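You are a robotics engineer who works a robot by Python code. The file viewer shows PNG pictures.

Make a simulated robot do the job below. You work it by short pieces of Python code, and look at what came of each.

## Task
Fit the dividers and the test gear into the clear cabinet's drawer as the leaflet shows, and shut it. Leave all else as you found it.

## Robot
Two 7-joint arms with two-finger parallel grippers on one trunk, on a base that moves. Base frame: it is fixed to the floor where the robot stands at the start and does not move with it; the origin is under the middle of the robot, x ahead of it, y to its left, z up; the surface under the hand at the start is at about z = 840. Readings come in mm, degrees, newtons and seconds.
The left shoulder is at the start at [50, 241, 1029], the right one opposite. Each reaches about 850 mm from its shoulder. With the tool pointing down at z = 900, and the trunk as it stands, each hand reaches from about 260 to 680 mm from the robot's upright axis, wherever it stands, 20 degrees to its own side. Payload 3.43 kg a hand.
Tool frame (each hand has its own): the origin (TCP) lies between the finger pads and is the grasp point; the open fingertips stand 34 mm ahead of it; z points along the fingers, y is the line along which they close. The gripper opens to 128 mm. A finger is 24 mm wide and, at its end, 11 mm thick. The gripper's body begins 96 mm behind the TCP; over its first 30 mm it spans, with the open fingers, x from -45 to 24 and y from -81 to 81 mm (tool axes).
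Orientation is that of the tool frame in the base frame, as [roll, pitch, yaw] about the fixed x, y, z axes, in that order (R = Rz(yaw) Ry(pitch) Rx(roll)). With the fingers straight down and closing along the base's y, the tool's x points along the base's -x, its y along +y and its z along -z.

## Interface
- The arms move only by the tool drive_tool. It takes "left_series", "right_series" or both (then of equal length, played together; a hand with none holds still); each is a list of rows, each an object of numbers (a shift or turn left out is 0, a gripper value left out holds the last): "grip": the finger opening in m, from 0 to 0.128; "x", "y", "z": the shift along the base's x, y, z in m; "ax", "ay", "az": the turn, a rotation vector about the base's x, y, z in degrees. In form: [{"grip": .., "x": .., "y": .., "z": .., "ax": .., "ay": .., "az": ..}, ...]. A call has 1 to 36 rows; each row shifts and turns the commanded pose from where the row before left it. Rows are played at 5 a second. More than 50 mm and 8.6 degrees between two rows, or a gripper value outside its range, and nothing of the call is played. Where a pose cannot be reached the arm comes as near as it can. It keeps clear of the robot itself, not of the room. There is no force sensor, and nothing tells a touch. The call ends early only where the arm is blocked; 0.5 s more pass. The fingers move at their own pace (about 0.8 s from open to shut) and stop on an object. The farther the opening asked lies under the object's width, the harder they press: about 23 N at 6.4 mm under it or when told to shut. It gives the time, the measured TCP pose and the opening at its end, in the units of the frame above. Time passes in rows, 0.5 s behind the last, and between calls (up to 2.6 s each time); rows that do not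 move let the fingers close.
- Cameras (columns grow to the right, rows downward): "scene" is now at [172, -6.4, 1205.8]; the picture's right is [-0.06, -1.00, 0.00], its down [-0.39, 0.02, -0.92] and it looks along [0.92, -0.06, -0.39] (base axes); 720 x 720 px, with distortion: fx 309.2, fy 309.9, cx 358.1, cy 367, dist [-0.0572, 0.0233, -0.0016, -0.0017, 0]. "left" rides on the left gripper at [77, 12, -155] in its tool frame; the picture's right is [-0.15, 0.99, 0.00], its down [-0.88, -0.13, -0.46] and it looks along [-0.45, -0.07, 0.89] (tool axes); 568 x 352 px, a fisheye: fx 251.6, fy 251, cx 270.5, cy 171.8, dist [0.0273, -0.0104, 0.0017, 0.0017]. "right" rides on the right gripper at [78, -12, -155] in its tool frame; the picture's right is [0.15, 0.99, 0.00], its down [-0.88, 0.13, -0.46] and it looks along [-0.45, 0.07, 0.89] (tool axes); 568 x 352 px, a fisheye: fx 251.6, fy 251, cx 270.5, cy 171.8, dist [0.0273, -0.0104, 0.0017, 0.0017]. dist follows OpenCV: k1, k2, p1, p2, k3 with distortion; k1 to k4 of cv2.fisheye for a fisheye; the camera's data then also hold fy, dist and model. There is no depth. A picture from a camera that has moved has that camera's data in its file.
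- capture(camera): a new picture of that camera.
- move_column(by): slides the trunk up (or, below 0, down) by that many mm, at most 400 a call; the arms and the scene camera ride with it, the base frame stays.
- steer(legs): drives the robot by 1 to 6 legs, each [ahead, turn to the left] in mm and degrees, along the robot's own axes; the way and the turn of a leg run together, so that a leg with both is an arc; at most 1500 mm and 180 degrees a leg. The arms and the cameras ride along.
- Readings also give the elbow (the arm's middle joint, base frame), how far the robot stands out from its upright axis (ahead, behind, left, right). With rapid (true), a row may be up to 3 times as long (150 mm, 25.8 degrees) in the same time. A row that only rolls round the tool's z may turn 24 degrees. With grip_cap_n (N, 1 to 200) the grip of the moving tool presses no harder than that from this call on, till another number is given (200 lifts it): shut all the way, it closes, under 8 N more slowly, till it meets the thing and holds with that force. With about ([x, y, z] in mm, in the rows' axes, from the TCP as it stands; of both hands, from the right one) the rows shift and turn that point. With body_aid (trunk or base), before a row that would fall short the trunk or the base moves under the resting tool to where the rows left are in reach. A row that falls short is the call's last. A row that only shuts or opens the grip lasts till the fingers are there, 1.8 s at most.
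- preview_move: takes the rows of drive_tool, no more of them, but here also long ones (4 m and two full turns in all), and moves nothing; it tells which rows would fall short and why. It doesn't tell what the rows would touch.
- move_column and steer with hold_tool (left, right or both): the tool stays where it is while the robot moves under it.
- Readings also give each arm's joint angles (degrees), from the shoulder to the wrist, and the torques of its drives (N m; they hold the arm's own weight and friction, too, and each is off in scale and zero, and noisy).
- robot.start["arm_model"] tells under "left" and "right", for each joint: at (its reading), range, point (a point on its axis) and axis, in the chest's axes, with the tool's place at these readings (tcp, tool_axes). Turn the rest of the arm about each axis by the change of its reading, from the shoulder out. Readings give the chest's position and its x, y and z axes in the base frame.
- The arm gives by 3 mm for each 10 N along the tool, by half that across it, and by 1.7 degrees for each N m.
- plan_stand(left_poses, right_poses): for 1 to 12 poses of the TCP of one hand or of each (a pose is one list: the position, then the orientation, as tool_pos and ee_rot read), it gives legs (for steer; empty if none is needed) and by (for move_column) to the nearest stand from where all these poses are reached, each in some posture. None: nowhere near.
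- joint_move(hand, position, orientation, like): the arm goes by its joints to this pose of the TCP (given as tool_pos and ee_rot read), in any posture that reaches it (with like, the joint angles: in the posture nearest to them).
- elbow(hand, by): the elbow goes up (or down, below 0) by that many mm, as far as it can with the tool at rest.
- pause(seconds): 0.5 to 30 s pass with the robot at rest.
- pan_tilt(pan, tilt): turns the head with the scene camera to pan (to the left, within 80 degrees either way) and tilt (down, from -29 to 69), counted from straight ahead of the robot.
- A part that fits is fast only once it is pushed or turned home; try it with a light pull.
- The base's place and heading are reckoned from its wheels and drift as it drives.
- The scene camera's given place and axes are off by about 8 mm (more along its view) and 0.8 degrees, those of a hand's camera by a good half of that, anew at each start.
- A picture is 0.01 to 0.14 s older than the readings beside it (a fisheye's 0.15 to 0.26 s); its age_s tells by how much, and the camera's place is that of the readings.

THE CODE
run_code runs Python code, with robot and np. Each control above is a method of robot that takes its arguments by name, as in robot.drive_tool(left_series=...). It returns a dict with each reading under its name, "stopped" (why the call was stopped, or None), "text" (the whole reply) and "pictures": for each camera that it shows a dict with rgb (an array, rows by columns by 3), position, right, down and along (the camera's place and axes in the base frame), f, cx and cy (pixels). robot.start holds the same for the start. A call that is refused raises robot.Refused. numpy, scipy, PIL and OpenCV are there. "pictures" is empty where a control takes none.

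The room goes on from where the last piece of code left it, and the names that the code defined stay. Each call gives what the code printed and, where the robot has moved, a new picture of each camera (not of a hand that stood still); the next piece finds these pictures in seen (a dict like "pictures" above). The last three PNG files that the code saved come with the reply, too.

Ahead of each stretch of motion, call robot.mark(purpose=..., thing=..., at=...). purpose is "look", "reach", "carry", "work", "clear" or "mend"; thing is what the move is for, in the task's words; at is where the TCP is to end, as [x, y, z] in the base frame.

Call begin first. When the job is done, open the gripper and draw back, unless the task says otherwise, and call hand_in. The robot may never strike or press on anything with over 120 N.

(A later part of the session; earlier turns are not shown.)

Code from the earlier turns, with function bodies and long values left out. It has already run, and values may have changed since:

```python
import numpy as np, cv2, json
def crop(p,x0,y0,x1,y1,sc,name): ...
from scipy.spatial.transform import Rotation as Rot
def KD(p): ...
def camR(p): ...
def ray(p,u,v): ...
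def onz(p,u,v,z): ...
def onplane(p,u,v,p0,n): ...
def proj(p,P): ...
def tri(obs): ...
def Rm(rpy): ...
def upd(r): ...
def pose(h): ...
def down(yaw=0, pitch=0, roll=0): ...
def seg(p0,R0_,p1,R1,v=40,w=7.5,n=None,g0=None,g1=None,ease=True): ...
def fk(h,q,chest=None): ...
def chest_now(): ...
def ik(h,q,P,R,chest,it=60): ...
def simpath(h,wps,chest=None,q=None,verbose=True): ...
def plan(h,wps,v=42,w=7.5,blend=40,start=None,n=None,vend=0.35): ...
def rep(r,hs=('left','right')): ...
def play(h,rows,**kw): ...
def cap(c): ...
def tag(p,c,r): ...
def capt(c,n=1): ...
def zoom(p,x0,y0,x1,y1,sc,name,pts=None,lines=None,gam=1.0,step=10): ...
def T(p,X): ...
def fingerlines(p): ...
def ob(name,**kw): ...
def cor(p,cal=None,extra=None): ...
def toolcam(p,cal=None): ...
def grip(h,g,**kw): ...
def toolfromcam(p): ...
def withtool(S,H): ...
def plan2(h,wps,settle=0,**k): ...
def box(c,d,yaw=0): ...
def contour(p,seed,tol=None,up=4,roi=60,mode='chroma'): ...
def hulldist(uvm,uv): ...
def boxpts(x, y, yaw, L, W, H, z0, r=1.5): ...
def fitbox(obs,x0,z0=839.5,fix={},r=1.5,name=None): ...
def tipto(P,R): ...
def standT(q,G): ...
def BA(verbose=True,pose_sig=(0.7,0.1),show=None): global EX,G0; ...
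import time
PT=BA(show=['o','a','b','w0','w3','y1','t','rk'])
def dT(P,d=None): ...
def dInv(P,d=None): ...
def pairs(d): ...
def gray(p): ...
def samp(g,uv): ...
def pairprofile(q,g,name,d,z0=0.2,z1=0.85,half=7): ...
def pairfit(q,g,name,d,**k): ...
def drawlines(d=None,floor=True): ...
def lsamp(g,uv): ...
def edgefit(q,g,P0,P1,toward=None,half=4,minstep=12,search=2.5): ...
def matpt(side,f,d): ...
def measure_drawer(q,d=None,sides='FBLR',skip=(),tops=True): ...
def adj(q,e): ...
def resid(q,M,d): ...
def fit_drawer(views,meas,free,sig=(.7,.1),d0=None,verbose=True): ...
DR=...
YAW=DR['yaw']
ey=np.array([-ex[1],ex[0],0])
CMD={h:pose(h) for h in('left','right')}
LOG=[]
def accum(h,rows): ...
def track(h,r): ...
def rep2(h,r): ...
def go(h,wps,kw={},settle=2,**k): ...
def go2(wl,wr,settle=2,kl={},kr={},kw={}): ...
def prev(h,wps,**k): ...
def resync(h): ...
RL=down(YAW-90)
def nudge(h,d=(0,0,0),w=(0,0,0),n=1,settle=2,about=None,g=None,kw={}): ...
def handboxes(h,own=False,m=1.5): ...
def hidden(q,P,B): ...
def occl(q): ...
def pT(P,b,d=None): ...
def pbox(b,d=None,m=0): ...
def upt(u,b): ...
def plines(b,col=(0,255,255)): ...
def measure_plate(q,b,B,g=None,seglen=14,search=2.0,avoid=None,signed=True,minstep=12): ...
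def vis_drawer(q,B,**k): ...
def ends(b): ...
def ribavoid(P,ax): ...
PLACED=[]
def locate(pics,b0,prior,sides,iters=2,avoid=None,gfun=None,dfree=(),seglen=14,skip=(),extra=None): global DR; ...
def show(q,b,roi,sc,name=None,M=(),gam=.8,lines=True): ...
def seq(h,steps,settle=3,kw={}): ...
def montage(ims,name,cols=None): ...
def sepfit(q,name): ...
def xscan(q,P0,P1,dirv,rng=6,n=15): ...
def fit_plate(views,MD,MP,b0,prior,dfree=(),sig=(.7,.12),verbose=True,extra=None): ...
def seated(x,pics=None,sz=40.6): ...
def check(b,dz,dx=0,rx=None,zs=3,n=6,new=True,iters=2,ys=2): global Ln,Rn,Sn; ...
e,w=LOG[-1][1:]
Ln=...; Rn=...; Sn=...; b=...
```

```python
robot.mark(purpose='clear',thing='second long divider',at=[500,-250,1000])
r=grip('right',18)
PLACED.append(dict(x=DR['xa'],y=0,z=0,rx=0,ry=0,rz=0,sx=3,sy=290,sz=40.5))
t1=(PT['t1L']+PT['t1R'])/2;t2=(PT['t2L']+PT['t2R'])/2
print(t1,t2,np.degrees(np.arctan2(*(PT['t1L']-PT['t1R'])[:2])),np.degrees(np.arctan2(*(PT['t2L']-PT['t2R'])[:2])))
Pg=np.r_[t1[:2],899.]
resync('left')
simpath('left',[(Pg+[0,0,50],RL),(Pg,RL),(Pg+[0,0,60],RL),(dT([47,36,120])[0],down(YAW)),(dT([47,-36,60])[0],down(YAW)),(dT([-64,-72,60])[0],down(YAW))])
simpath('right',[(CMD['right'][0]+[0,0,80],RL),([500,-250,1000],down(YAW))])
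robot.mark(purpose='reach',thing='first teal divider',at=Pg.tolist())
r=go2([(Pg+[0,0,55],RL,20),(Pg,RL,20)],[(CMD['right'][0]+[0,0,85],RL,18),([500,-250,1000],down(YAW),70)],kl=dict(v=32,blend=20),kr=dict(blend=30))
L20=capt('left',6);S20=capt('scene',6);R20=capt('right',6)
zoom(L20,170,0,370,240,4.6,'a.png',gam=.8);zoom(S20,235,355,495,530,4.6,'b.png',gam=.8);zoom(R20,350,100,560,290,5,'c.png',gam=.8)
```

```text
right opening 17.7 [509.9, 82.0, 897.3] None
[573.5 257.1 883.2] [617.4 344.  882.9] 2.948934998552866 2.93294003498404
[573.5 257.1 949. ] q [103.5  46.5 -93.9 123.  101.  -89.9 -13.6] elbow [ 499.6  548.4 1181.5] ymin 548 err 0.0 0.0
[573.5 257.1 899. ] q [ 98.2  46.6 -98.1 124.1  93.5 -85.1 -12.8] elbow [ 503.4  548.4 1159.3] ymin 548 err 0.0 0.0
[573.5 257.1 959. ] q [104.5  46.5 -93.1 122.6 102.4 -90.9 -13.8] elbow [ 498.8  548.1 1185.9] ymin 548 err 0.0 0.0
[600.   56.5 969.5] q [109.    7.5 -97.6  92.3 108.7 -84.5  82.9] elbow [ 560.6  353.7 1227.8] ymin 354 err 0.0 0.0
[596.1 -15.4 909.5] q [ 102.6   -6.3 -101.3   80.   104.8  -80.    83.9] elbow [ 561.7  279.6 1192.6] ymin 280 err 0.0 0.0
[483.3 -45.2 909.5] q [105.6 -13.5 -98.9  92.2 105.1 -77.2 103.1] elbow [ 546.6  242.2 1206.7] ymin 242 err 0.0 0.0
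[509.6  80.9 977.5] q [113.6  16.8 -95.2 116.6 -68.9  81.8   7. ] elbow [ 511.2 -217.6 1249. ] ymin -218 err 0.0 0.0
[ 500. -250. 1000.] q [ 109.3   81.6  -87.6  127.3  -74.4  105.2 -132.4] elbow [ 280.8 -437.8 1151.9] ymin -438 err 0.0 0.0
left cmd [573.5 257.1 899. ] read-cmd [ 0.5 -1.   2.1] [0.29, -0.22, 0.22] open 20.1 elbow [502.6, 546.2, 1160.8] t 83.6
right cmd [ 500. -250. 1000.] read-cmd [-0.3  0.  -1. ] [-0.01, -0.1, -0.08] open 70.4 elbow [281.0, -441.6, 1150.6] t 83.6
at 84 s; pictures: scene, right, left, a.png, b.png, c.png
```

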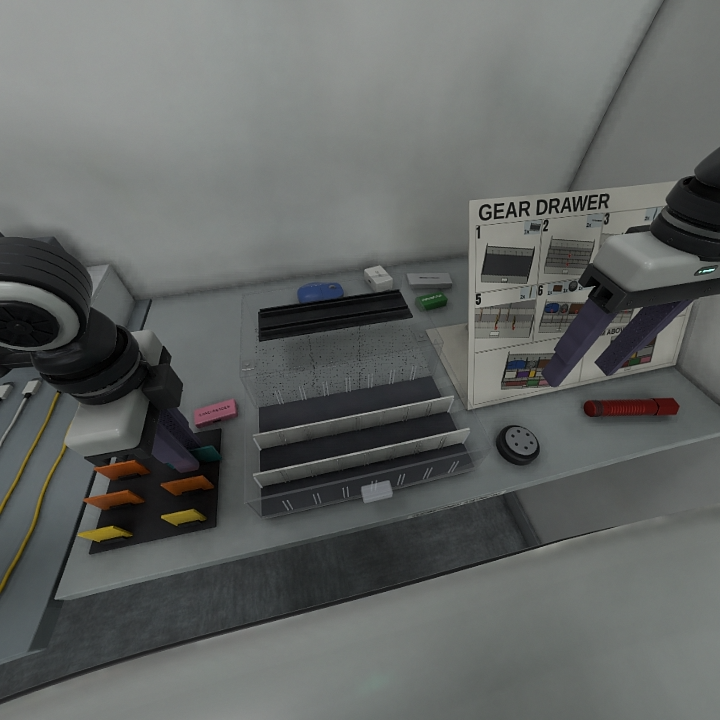

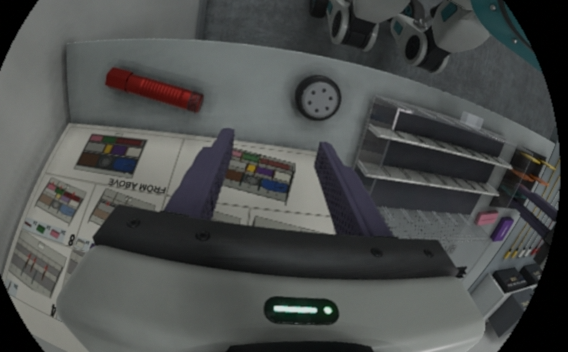

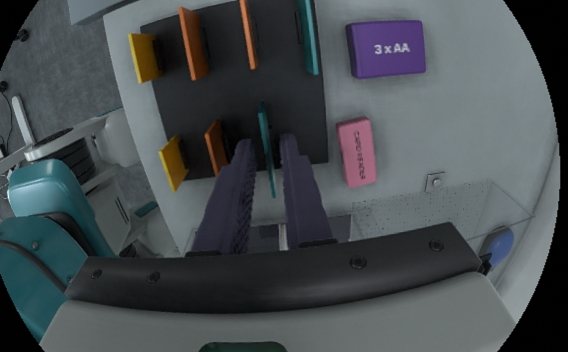

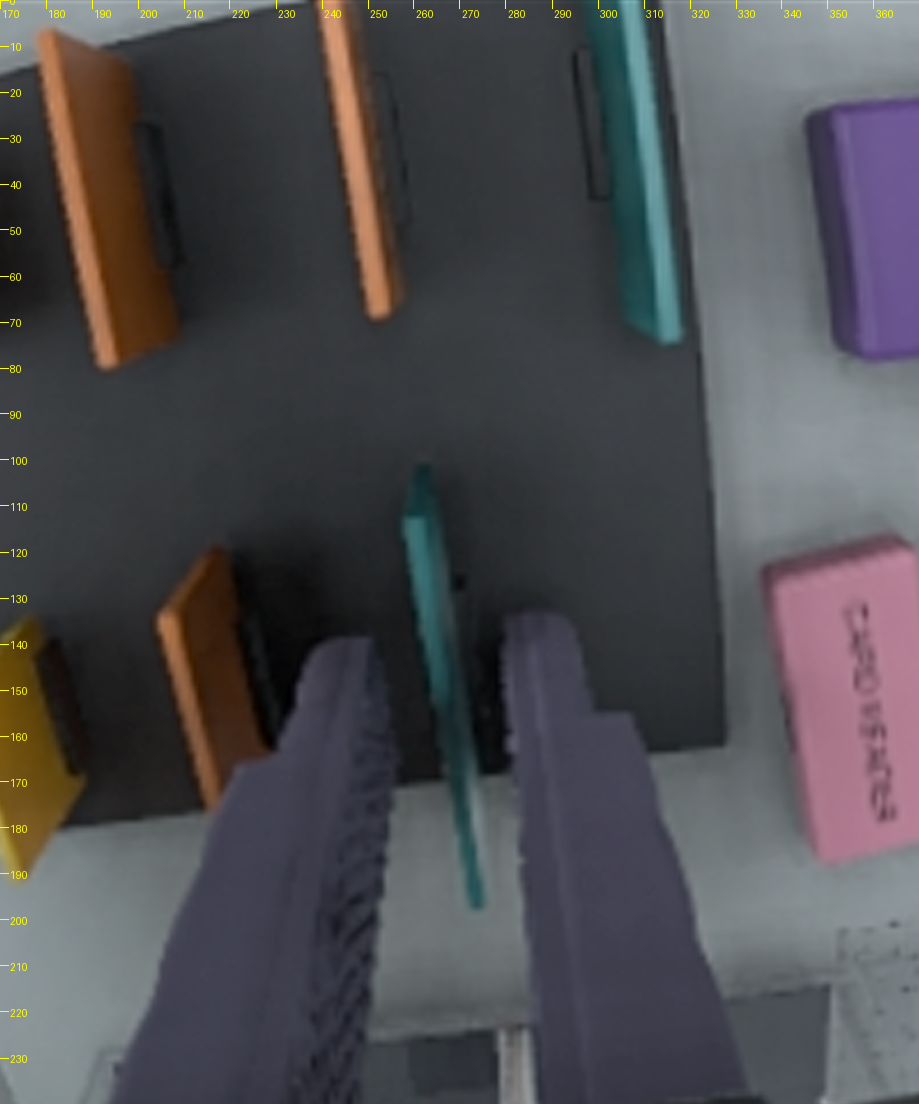

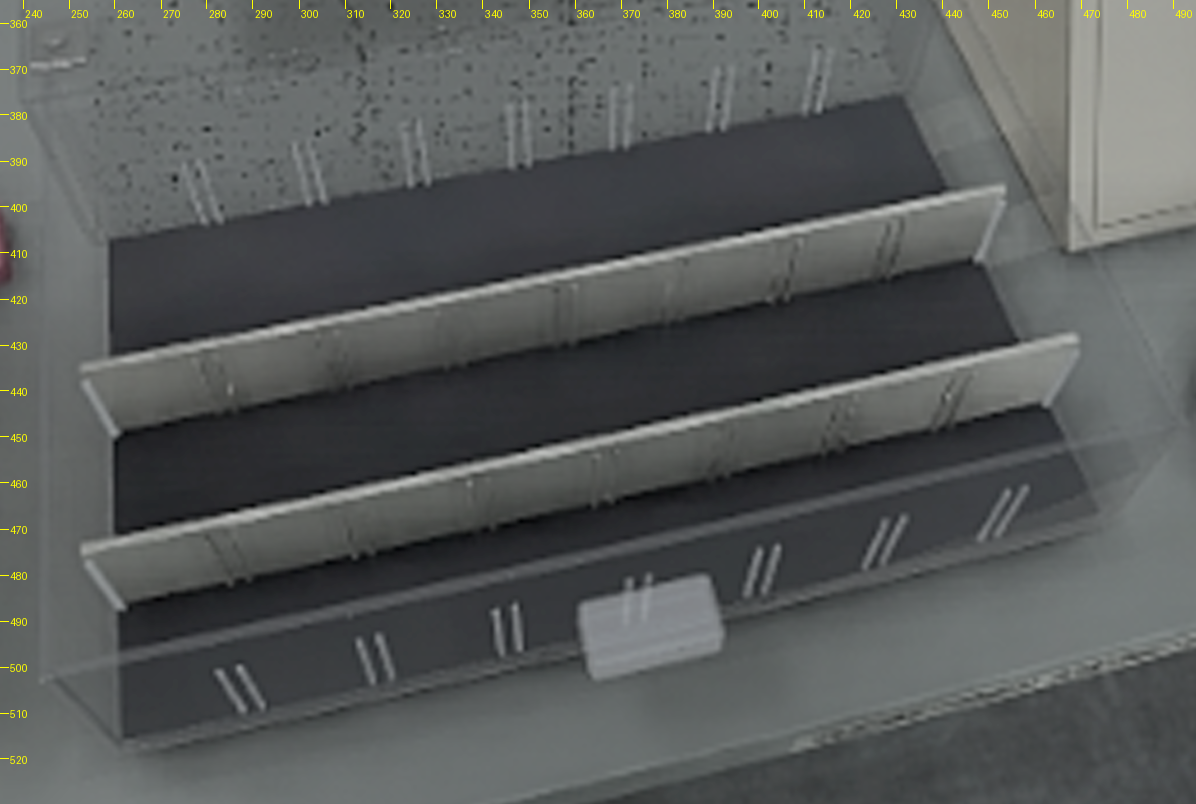

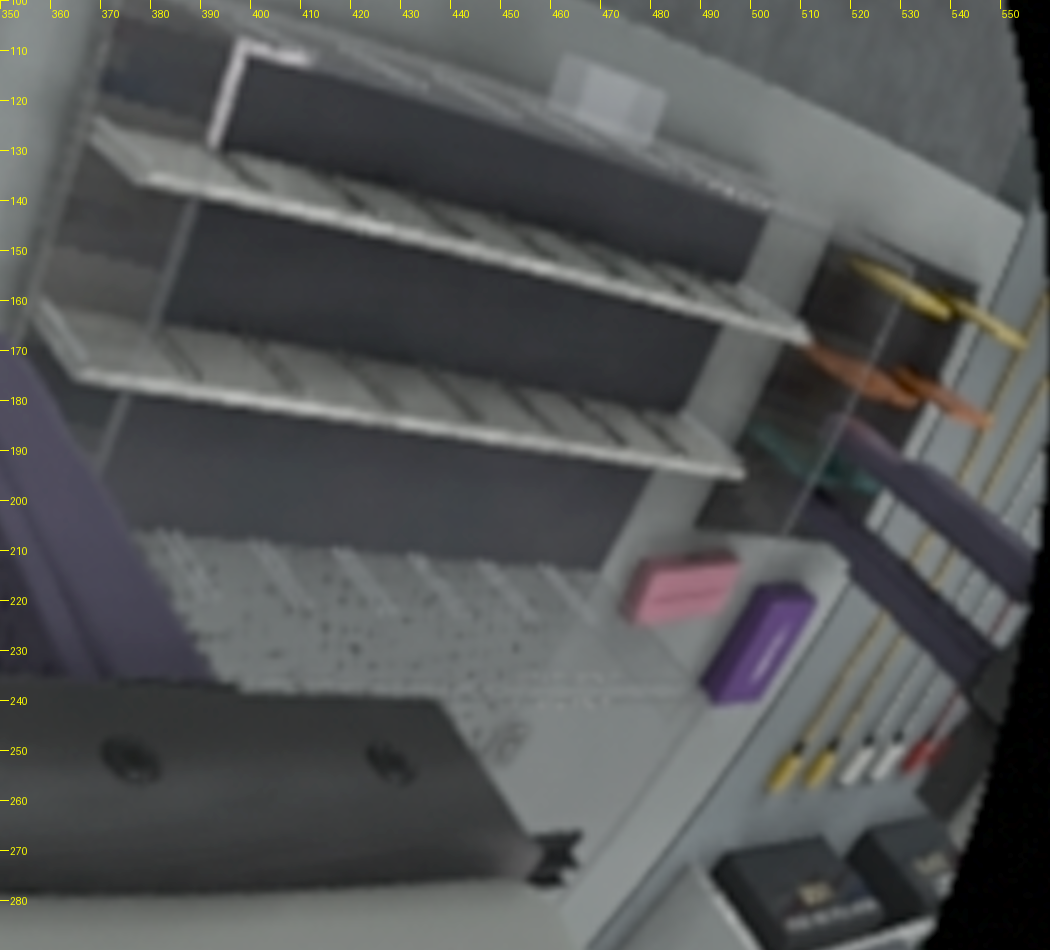

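```python
def intool(p,u,v,z):
    q=toolcam(p); return onz(q,u,v,z)
zt=toolfromcam(L20)[0][2]-883.2; print(zt,toolfromcam(L20)[0])
a,c=intool(L20,260.5,112.5,zt),intool(L20,273.7,197.7,zt);print(a,c,(a+c)/2,np.linalg.norm(a-c))
def regcam(p,sides='BLR',slide=True,iters=2,verbose=True,extraB=()):
    """camera pose refined on the drawer's features (the drawer held where DR has it)"""
    q0=cor(p);q=q0
    for it in range(iters):
        M=vis_drawer(q,occl(q)+[pbox(a,m=1) for a in PLACED]+list(extraB),sides=sides)
        _,d,o=fit_plate({'v':q0},{'v':M},{'v':[]},dict(PLACED[0]),{},dfree=(),verbose=verbose and it==iters-1,sig=(1.,.15));q=o['v']
    return q
def combfit(q,P0,ks=range(1,8),B=(),sign=1):
    """y offset of rib pairs seen along the line through drawer point P0 (x,z)"""
    g=gray(q);ss=np.arange(-9,9.01,.1);out=[]
    for k in ks:
        yk=(4-k)*DR['pitch'];P=dT([[P0[0],yk+s_,P0[1]] for s_ in ss])
        if any(hidden(q,P[i],B) for i in(0,90,180)): continue
        v=lsamp(g,proj(q,P))
        if v is None: continue
        best=None
        for c0 in np.arange(-2,2.01,.05):
            A=np.c_[np.exp(-(ss-c0-2.65)**2/2/1.2**2)+np.exp(-(ss-c0+2.65)**2/2/1.2**2),np.ones_like(ss),ss]
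            x,*_=np.linalg.lstsq(A,v,rcond=None);e=np.var(v-A@x)
            if x[0]*sign>0 and(best is None or e<best[0]):best=(e,c0,x[0])
        if best: out.append((k,round(best[1],2),round(best[2],1),round(1-best[0]/np.var(v),2)))
    return [tuple(float(a) for a in o) for o in out]
qS=regcam(S20)
for n in 'ab':
    for dx in(-2.2,-3.0): print(n,dx,combfit(qS,(DR['x'+n]+dx,0)))
```

```text
17.275545203104684 [573.1 256.3 900.5]
[33.9  0.6 17.3] [-34.6  -0.2  17.3] [-0.3  0.2 17.3] 68.48365507854882
 drawer x 551.15
  v drawer 41 0.23 plate 0 0.00 out 0 [0.04, 0.02, -0.36, 0.02, -0.05, -0.1, 0.0]
a -2.2 [(1.0, 0.6, 29.4, 0.77), (2.0, 0.55, 29.7, 0.73), (3.0, 0.5, 17.6, 0.75), (4.0, 0.35, 25.0, 0.84), (5.0, 0.4, 17.5, 0.86), (6.0, 0.1, 16.9, 0.83), (7.0, -0.2, 20.2, 0.75)]
a -3.0 [(1.0, 0.55, 15.5, 0.78), (2.0, 0.6, 12.9, 0.77), (3.0, 0.4, 12.4, 0.82), (4.0, 0.65, 11.8, 0.69), (5.0, 0.3, 11.9, 0.91), (6.0, 0.35, 8.3, 0.7), (7.0, 0.1, 16.9, 0.85)]
b -2.2 [(1.0, 0.25, 15.3, 0.86), (2.0, 0.15, 10.0, 0.78), (3.0, 0.05, 13.1, 0.82), (4.0, 0.1, 18.3, 0.92), (5.0, -0.55, 12.9, 0.95), (6.0, -0.3, 26.2, 0.88), (7.0, -0.1, 12.4, 0.65)]
b -3.0 [(1.0, 0.2, 9.7, 0.74), (2.0, 0.25, 7.2, 0.76), (3.0, 0.0, 7.8, 0.78), (4.0, 0.15, 13.3, 0.91), (5.0, -0.5, 6.1, 0.79), (6.0, -0.35, 10.7, 0.62), (7.0, 0.15, 7.8, 0.54)]
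at 84 s; pictures: none, as the robot has not moved
```

```python
YOFF={'F':0,'a':0.35,'b':0.0,'B':0}
ROWS={'teal':('b','B',DR['xb']+1.5,83.0,68.5),'orange':('a','b',DR['xa']+1.5,DR['xb']-1.5,51.4),'yellow':('F','a',-83.0,DR['xa']-1.5,37.2)}
def slot(kind,k):
    n0,n1,x0,x1,L=ROWS[kind];y=(4-k)*DR['pitch']
    return np.array([(x0+x1)/2,y+(YOFF[n0]+YOFF[n1])/2]),np.degrees((YOFF[n1]-YOFF[n0])/L)
RS=down(YAW)
r=grip('left',0,grip_cap_n=200)
c,ya=slot('teal',3)
Ph_=dT([c[0]-2,c[1],46+57.8])[0]
robot.mark(purpose='carry',thing='first teal divider, to slot 3 of the back row',at=Ph_.tolist())
p=CMD['left'][0]
r=go('left',[(p+[0,0,22],RL),(p+[0,-10,88],down(YAW-80)),(Ph_*[1,1,0]+[-4,0,987],RS),(Ph_,RS)],v=32,blend=[8,30,10],settle=3)
Ln=capt('left',6);Sn=capt('scene',6);Rn=capt('right',6)
zoom(Ln,170,0,370,240,4.6,'a.png',gam=.8);zoom(Sn,235,355,495,530,4.6,'b.png',gam=.8);zoom(Rn,350,100,560,290,5,'c.png',gam=.8)
```

```text
left opening 1.8 [574.0, 256.1, 901.2] None
left cmd [599.   56.9 953.3] read-cmd [ 0.8  0.  -0.1] [0.01, 0.1, -0.18] open 1.8 elbow [564.0, 353.3, 1224.9] t 88.3
at 88 s; pictures: scene, left, a.png, b.png, c.png
```

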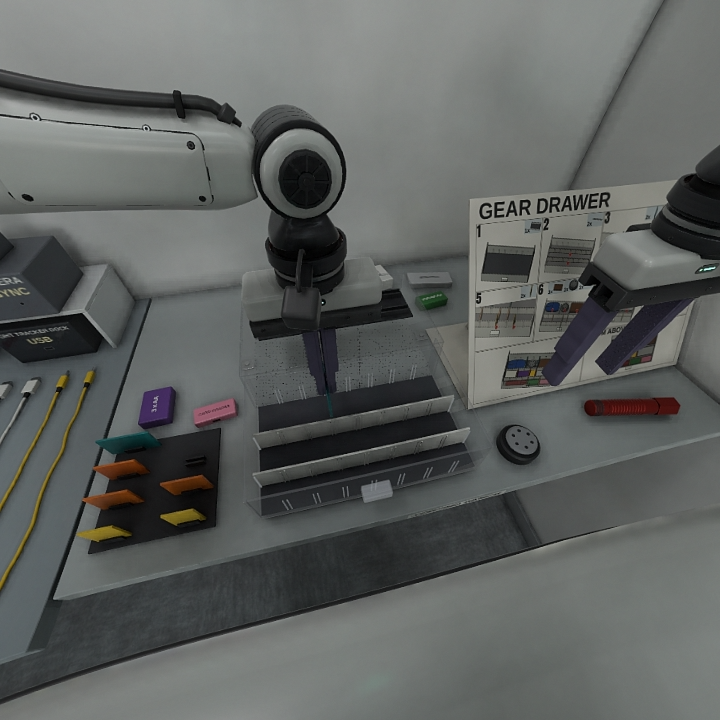

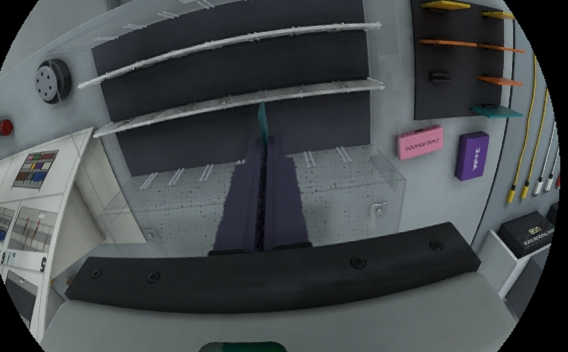

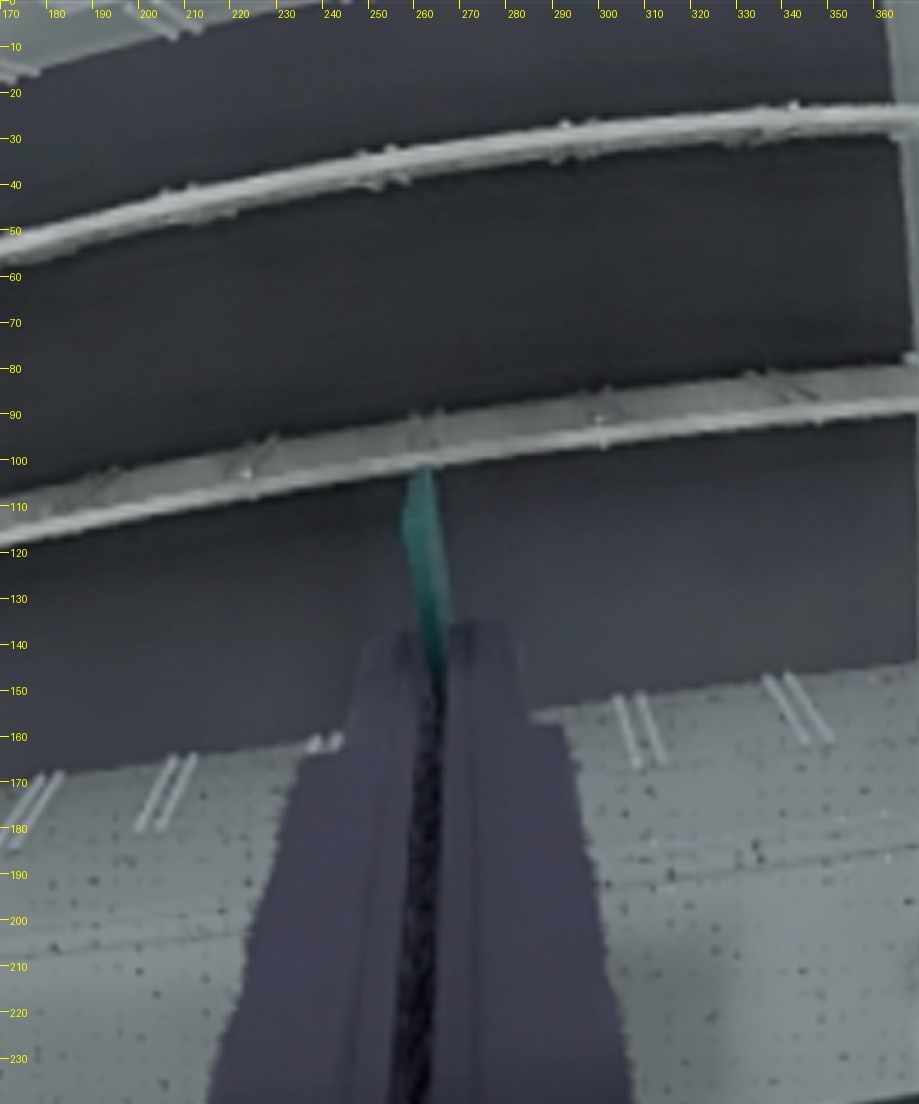

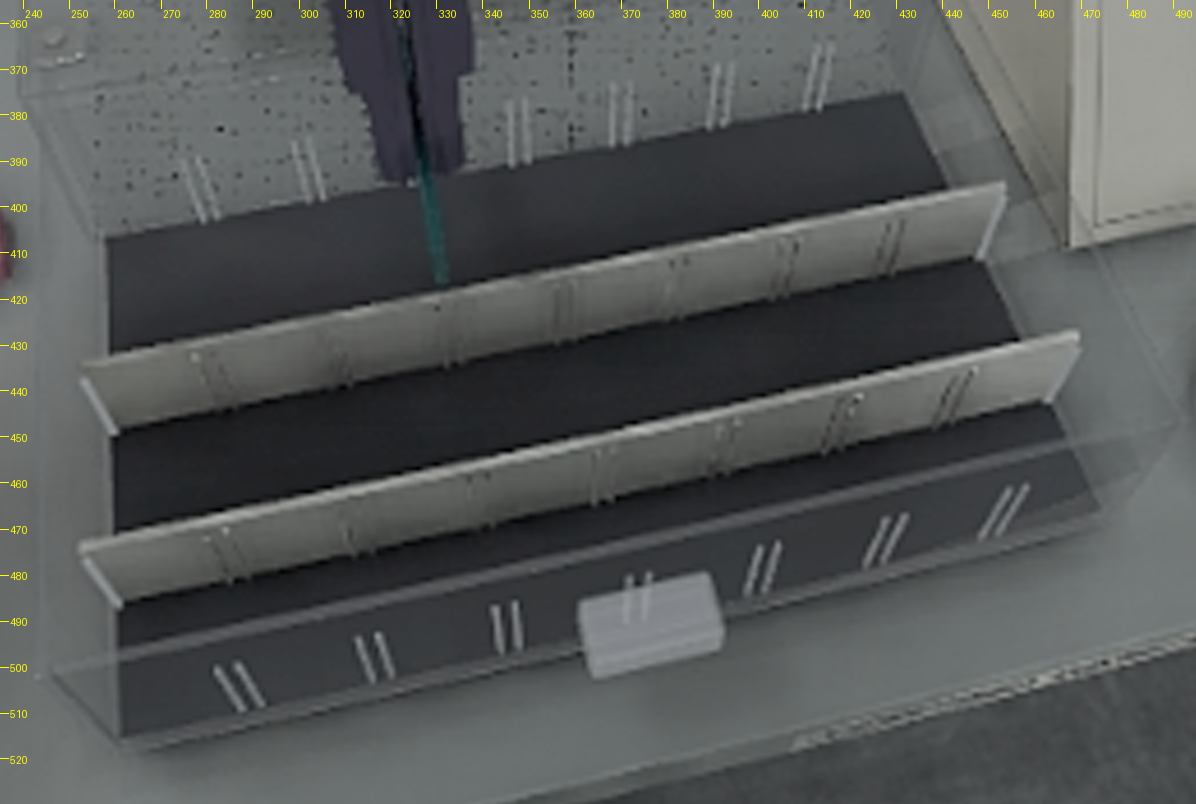

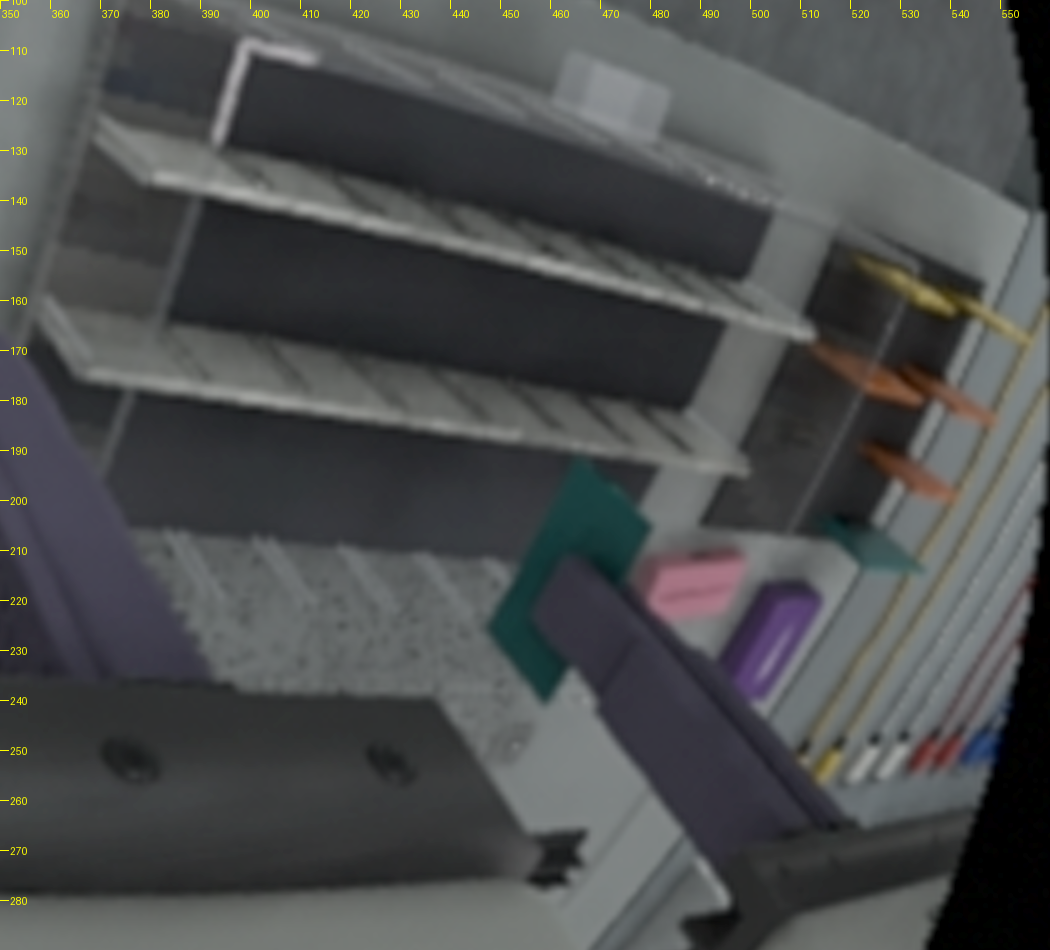

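```python
CH={'teal':[-1.,.6,.4],'orange':[1.,-.2,-.8],'yellow':[.5,.5,-1.]}
def long_feats(q,B):
    M=[]
    for i,pl in enumerate(PLACED[:2]):
        for m in measure_plate(q,pl,B+[pbox(a,m=1.5) for j,a in enumerate(PLACED) if j!=i],avoid=lambda P,ax:ax!=1 or ribavoid(P,ax) or abs(P[1])>135,seglen=12,search=2.,minstep=25):
            M.append(dict(name='long',uv=m['uv']-0.*m['n'],n=m['n'],sig=.4,f=(lambda dd,pl=pl,u=m['u']:pT(upt(u,pl),pl,dd)[0])))
    return M
def toolrot_in_drawer(h):
    R=pose(h)[1];w=(R*down(DR['yaw']).inv()).as_rotvec(degrees=True);return Rot.from_euler('z',-DR['yaw'],degrees=True).apply(w)
def locate_short(kind,b0,pics,zs=1.5,ys=1.5,xs=1.5,iters=2,rys=.5,h='left',verbose=True):
    global DR
    w=toolrot_in_drawer(h); L=ROWS[kind][4]
    prior=dict(x=(b0['x'],xs),y=(b0['y'],ys),z=(b0['z'],zs),rx=(w[0],.25),ry=(b0['ry'],rys),rz=(w[2],.2),sx=(L,.3),sy=(3,.2),sz=(40.8,.5))
    V0={k:cor(p) for k,p in pics.items()};V=dict(V0);b=dict(b0)
    for it in range(iters):
        MD={};MP={}
        for k,q in V.items():
            B=occl(q); PB=[pbox(a,m=1) for a in PLACED]
            MD[k]=vis_drawer(q,B+PB+[pbox(b,m=2)],sides={'S':'BLR','L':'BR','R':'B'}[k],skip=('La','Lb','Ra','Rb'))+long_feats(q,B+[pbox(b,m=2)])
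            MP[k]=measure_plate(q,b,B+[pbox(a,m=.5) for a in PLACED],g=q['rgb'].astype(float)@CH[kind],search=2.5 if it==0 else 1.5,seglen=8,minstep=8)
            for m in MP[k]: m['sig']=.3
        b,d,V=fit_plate(V0,MD,MP,b,prior,dfree=('s',),verbose=verbose and it==iters-1); DR=d
    return b,V,MD,MP
def slotrep(kind,k,b):
    c,ya=slot(kind,k);n0,n1,x0,x1,L=ROWS[kind];e=ends(b);y=(4-k)*DR['pitch']
    print('near end: gap %.2f dy %.2f z %.1f | far end: gap %.2f dy %.2f z %.1f'%(e[1,0]-x0,e[1,1]-y-YOFF[n0],e[1,2],x1-e[0,0],e[0,1]-y-YOFF[n1],e[0,2]))
    return e
def roi(q,P,hw,hh=None):
    u,v=proj(q,P)[0];hh=hh or hw;return (round(u-hw),round(v-hh),round(u+hw),round(v+hh))
def show3(V,b,MP,name='a.png',lines=True):
    P=pT([0,0,12],b)
    montage([show(V[k],b,roi(V[k],P,hw),480/2/hw,None,MP[k] if lines else(),lines=lines) for k,hw in(('L',48),('S',32),('R',32))],name)
b=dict(x=c[0]-2,y=c[1],z=46,rx=0,ry=0,rz=0,sx=68.5,sy=3,sz=40.8)
t0=time.time()
b,V,MD,MP=locate_short('teal',b,dict(S=Sn,L=Ln,R=Rn),iters=3);slotrep('teal',3,b);print(time.time()-t0)
show3(V,b,MP)
B=occl(V['L']);print(combfit(V['L'],(DR['xb']-2.8,0),B=B));print(combfit(V['L'],(DR['xa']+2.8,0),B=B))
```

```text
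x=45.63(0.43) y=36.18(0.15) z=45.78(0.72) rx=-0.01(0.20) ry=-0.26(0.42) rz=-0.17(0.19) sx=68.51(0.30) sy=2.96(0.18) sz=40.51(0.45) drawer x 551.76
  S drawer 87 0.49 plate 11 0.25 out 0 [0.79, 0.09, -0.04, 0.0, -0.02, -0.11, 0.17]
  L drawer 72 0.27 plate 10 0.43 out 0 [-0.89, 0.18, 0.88, 0.02, -0.09, 0.0, -0.13]
  R drawer 53 0.27 plate 14 0.38 out 0 [0.09, -0.19, -0.22, -0.01, -0.06, -0.14, -0.24]
near end: gap -1.57 dy 0.02 z 45.6 | far end: gap 3.12 dy -0.19 z 45.9
16.58023190498352
[(1.0, 0.3, 29.5, 0.88), (2.0, -0.1, 16.4, 0.82), (3.0, -0.35, 21.0, 0.91), (4.0, -0.7, 23.8, 0.85), (5.0, -1.75, 16.9, 0.76), (6.0, -1.1, 9.4, 0.8), (7.0, -2.0, 6.2, 0.58)]
[(1.0, 1.55, 21.6, 0.94), (2.0, 1.05, 27.4, 0.76), (3.0, 0.0, 41.6, 0.8), (4.0, -0.85, 28.8, 0.77), (5.0, -0.75, 16.2, 0.91), (6.0, -0.55, 6.4, 0.81), (7.0, -2.0, 10.5, 0.91)]
at 88 s; pictures: a.png
```

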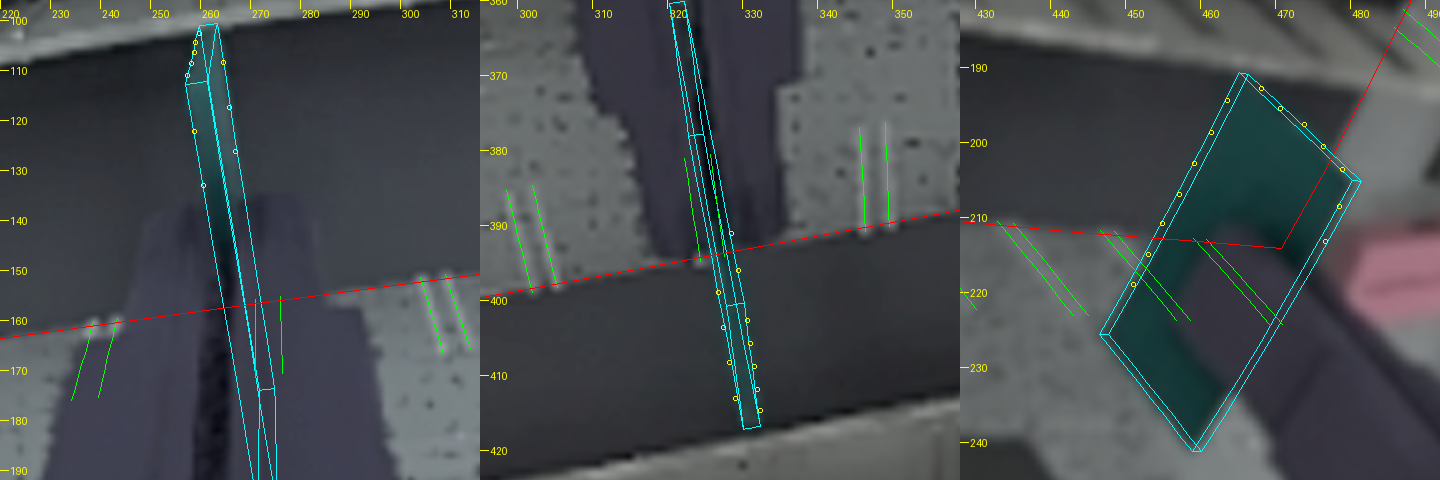

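```python
YOFF['b']=-0.15
robot.mark(purpose='work',thing='first teal divider, into slot 3',at=(CMD['left'][0]+[2,0,-46]).tolist())
r=seq('left',[([2.5,0,-2],[0,0.2,0.2],pT([0,0,0],b)[0],1),([0,0,-6],[0,0,0],None,2),([0,0,-6.5],[0,0,0],None,3)])
print(r['left_joint torques'])
def check_short(kind,k,b,dz,dx=0,dy=0,zs=3,n=5,**kw):
    global Ln,Sn,Rn
    Ln=capt('left',n);Sn=capt('scene',n);Rn=capt('right',n)
    b=dict(b,z=b['z']+dz,x=b['x']+dx,y=b['y']+dy)
    b,V,MD,MP=locate_short(kind,b,dict(S=Sn,L=Ln,R=Rn),zs=zs,**kw);slotrep(kind,k,b);show3(V,b,MP,lines=False)
    return b,V,MD,MP
b['ry']=0
b,V,MD,MP=check_short('teal',3,b,-13,dx=2.4,iters=3)
```

```text
left cmd [601.7  56.7 938.8] read-cmd [-1.1  0.1  3.5] [-0.01, -0.2, 0.22] open 1.8 elbow [563.6, 349.9, 1218.6] t 90.2
[10.87, -0.74, 5.32, -2.41, -0.1, 0.23, 0.01]
x=47.77(0.45) y=36.54(0.15) z=34.72(0.83) rx=0.08(0.21) ry=-0.35(0.42) rz=0.42(0.19) sx=68.50(0.30) sy=2.96(0.18) sz=40.40(0.46) drawer x 551.13
  S drawer 86 0.47 plate 9 0.22 out 0 [0.38, 0.16, 0.14, 0.0, 0.02, -0.1, 0.16]
  L drawer 74 0.39 plate 9 0.29 out 0 [-0.12, -0.31, 0.82, -0.04, -0.22, -0.03, -0.11]
  R drawer 55 0.29 plate 14 0.79 out 0 [-0.29, -0.4, -0.07, -0.01, 0.0, -0.14, -0.29]
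near end: gap 0.58 dy 0.17 z 34.5 | far end: gap 0.98 dy 0.53 z 34.9
at 90 s; pictures: scene, left, a.png
```

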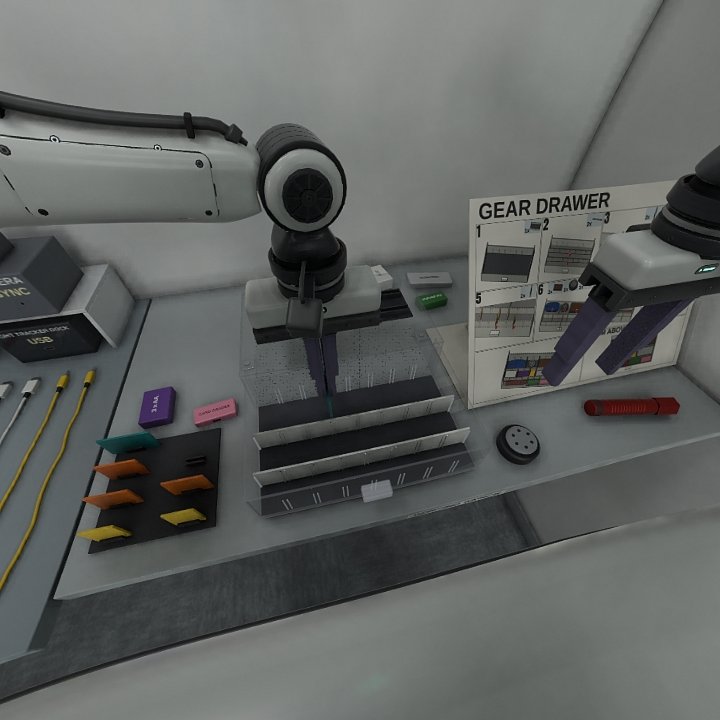

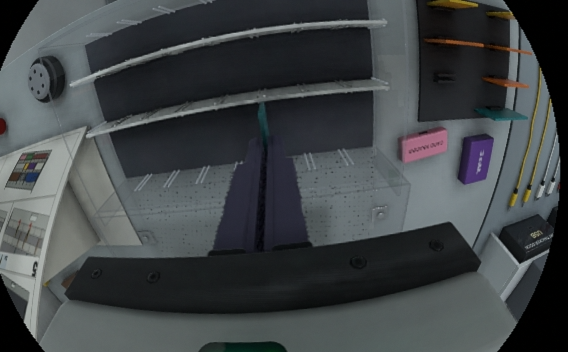

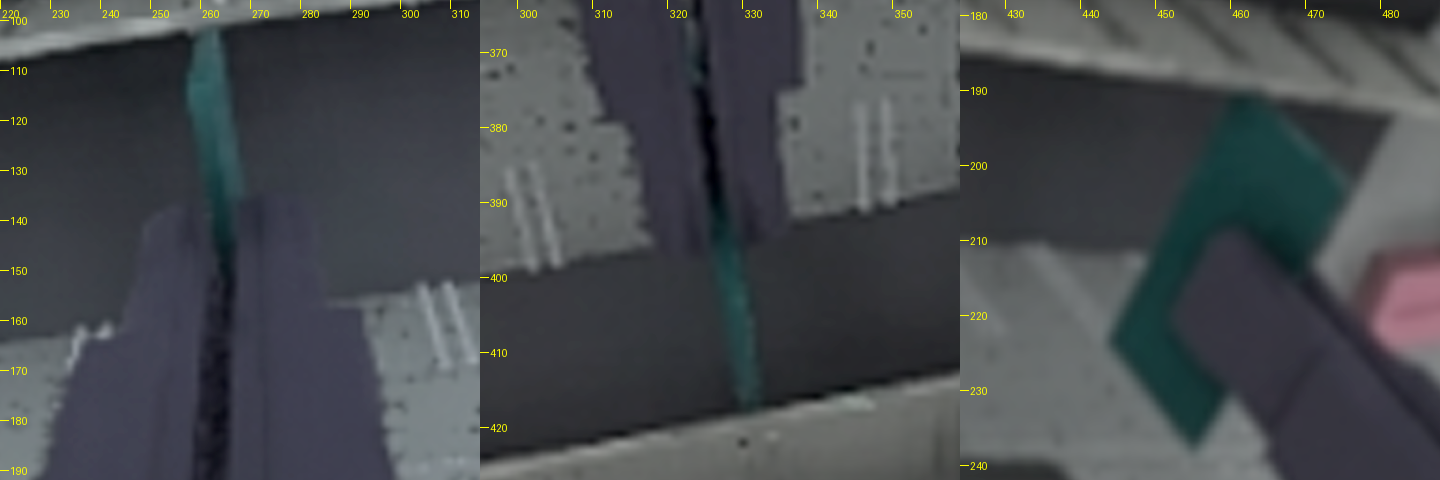

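```python
r=seq('left',[([0,0,1.8],[0,0,-0.3],pT([0,0,0],b)[0],1),([0,-0.9,0],[0,0,0],None,3),([0,0.3,-2.3],[0,0,0],None,2)])
b,V,MD,MP=check_short('teal',3,b,-2,dy=-.3)
```

```text
left cmd [601.7  56.1 938.3] read-cmd [0.4 0.1 0.4] [0.21, 0.19, 0.12] open 1.8 elbow [561.6, 352.5, 1214.8] t 92.1
x=47.96(0.45) y=35.86(0.15) z=31.29(0.81) rx=0.21(0.21) ry=-0.57(0.43) rz=0.03(0.19) sx=68.50(0.30) sy=2.97(0.18) sz=40.48(0.46) drawer x 552.37
  S drawer 88 0.53 plate 9 0.20 out 0 [0.58, 0.05, -0.03, 0.01, -0.02, -0.1, 0.12]
  L drawer 74 0.45 plate 9 0.53 out 0 [-0.55, 1.29, 0.18, 0.12, -0.18, -0.0, -0.07]
  R drawer 55 0.25 plate 13 0.37 out 0 [0.02, -0.21, -0.13, -0.0, -0.05, -0.15, -0.24]
near end: gap 0.77 dy -0.28 z 30.9 | far end: gap 0.79 dy -0.40 z 31.6
at 92 s; pictures: scene, left, a.png
```

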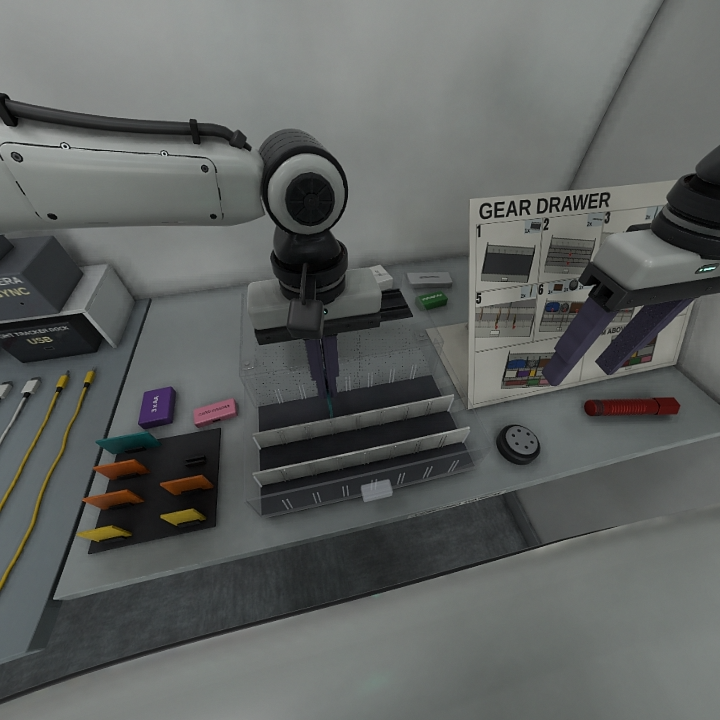

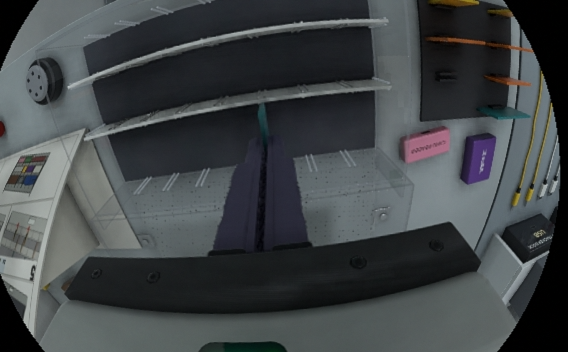

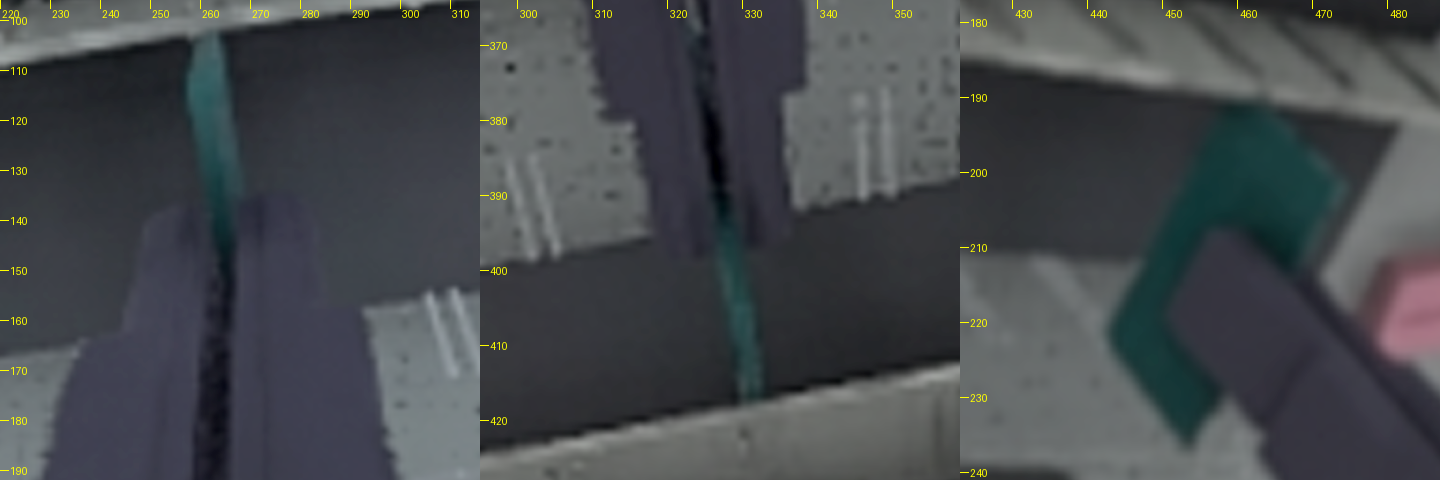

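```python
def seat(kind,k,b,dx=-0.6,dy=0.2,h='left'):
    r=seq(h,[([dx,dy,-(b['z']-6)],[0,0,0],None,3),([0,0,-8.5],[0,0,0],None,2)],settle=2)
    c,ya=slot(kind,k); b=dict(b,x=c[0],y=c[1],z=0)
    return check_short(kind,k,b,0,n=4,xs=.8,ys=.5)
b,V,MD,MP=seat('teal',3,b)
```

```text
left cmd [601.1  56.3 904.5] read-cmd [ 0.4 -0.8  2.5] [0.11, 0.09, 0.02] open 1.8 elbow [568.7, 346.7, 1201.6] t 93.6
x=47.17(0.57) y=35.92(0.17) z=0.93(0.86) rx=0.13(0.23) ry=-0.82(0.47) rz=-0.03(0.19) sx=68.44(0.30) sy=2.96(0.18) sz=40.69(0.46) drawer x 552.39
  S drawer 77 0.41 plate 3 0.75 out 0 [0.36, 0.05, 0.09, 0.02, -0.05, -0.09, 0.08]
  L drawer 71 0.79 plate 4 0.37 out 0 [-0.21, -0.18, 0.74, 0.12, 0.04, -0.06, -0.08]
  R drawer 55 0.33 plate 10 0.66 out 1 [-0.17, -0.45, 0.47, 0.03, -0.06, -0.08, -0.3]
near end: gap 0.01 dy -0.19 z 0.4 | far end: gap 1.61 dy -0.37 z 1.4
at 94 s; pictures: scene, left, a.png
```

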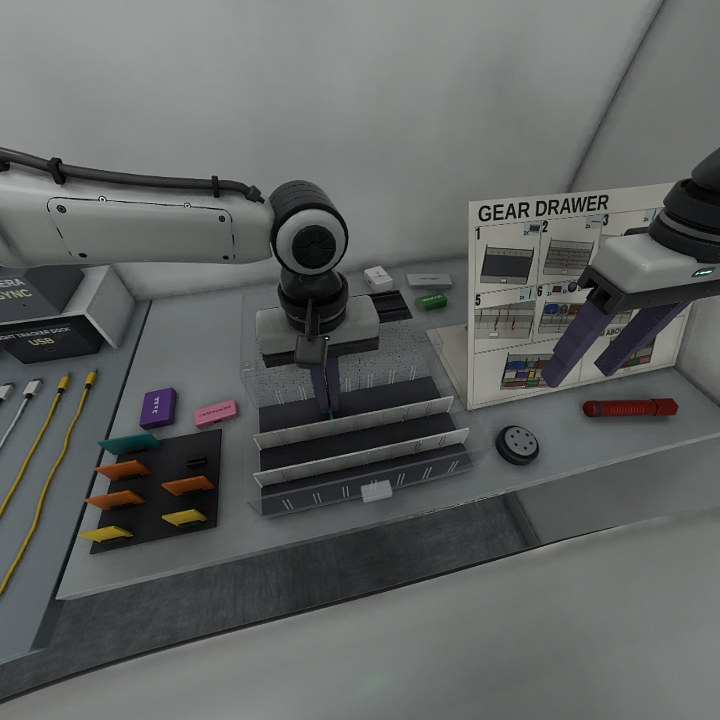

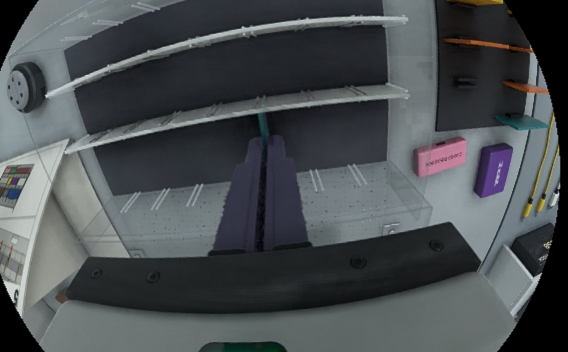

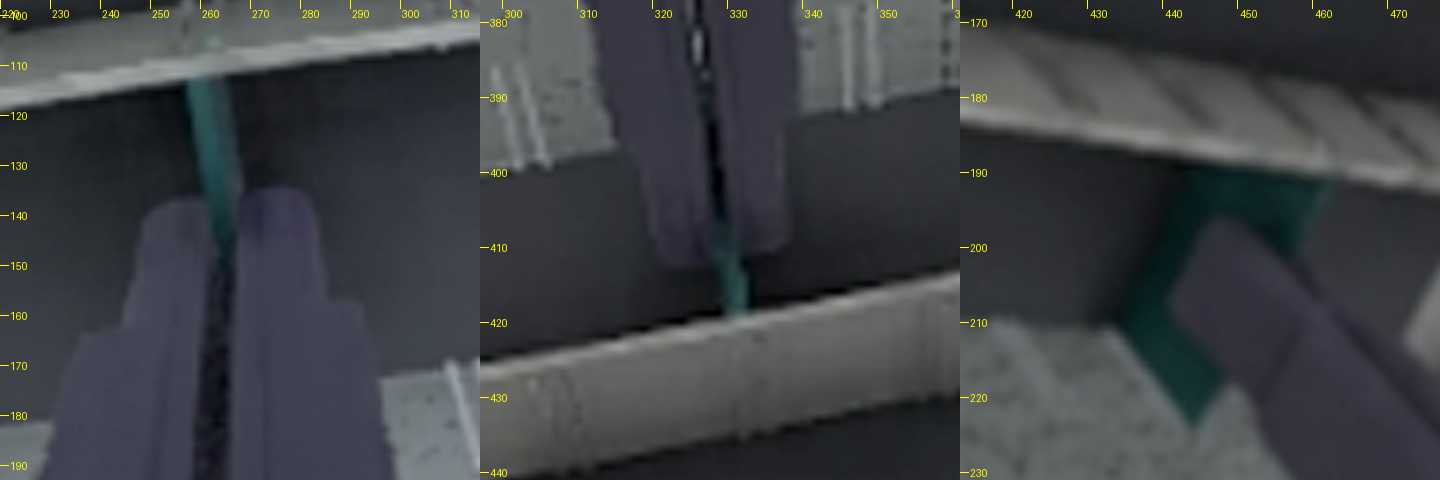

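```python
RK={'t2':t2,'o1':(PT['o1L']+PT['o1R'])/2,'y1':(PT['y1L']+PT['y1R'])/2}
er=np.array([np.cos(np.radians(-2.94)),np.sin(np.radians(-2.94)),0])
RK['o3']=t2-39.6*er;RK['o2']=t2-79.2*er;RK['y2']=t2-118.8*er
def placed_short(kind,k):
    c,ya=slot(kind,k);PLACED.append(dict(x=c[0],y=c[1],z=0,rx=0,ry=0,rz=0,sx=ROWS[kind][4],sy=3,sz=40.6))
def rackfit(kind,key,p):
    c=dInv(RK[key])[0];L=ROWS[kind][4];b=dict(x=c[0],y=c[1],z=c[2]-40.8,rx=0,ry=0,rz=0.18,sx=3,sy=L,sz=40.8);q=cor(p);g=q['rgb'].astype(float)@CH[kind]
    for it in range(3):
        M=measure_plate(q,b,occl(q),g=g,search=3.5 if it==0 else 1.5,seglen=8,minstep=8)
        # the two ends of the top face
        for sg in(-1,1):
            m=edgefit(q,g,*pT([[-1.1,sg*L/2,40.8],[1.1,sg*L/2,40.8]],b),-sg*ey,search=3.5,minstep=8) if sg<0 else None
            if m: m.update(u=np.array([0,sg,1.]),sig=.4);M.append(m)
        m=edgefit(q,g,*pT([[-1.1,L/2,0],[1.1,L/2,0]],b),-ey,search=3.5,minstep=3)
        if m: m.update(u=np.array([0,1,-1.]),sig=.8);M.append(m)
        b,_,_=fit_plate({'v':q},{'v':[]},{'v':M},b,dict(x=(c[0],2),y=(c[1],2),ry=(0,1.5)),sig=(.001,.001),verbose=False)
    tp,tR=toolfromcam(p);top=tR.T@(pT([0,0,40.8],b)[0]-tp);mid=tR.T@(pT([0,0,32],b)[0]-tp)
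    show(q,b,(215,80,315,215),5,'a.png',M); print('in tool: top centre',top,'at pads',mid,len(M)); return top,mid
def leave_and_reach(key,what):
    robot.mark(purpose='clear',thing='divider just seated',at=(CMD['left'][0]+[0,0,80]).tolist())
    grip('left',15)
    Pg=np.r_[RK[key][:2],899.]; p=CMD['left'][0]
    robot.mark(purpose='reach',thing=what,at=Pg.tolist())
    return go('left',[(p*[1,1,0]+[0,0,975],RS,15),(Pg+[0,-15,62],down(YAW-85),20),(Pg+[0,0,35],RL,20),(Pg,RL,20)],v=38,blend=[22,20,8])
placed_short('teal',3)
r=leave_and_reach('t2','second teal divider')
Ln=capt('left',4);top,mid=rackfit('teal','t2',Ln)
```

```text
left opening 14.9 [600.4, 55.6, 905.2] None
left cmd [617.4 344.  899. ] read-cmd [-0.  -0.8  0. ] [0.01, 0.1, 0.12] open 20.1 elbow [457.7, 599.9, 1156.6] t 98.6
in tool: top centre [-1.7  0.7 13.6] at pads [-1.7  0.2 22.4] 24
at 99 s; pictures: scene, left, a.png
```

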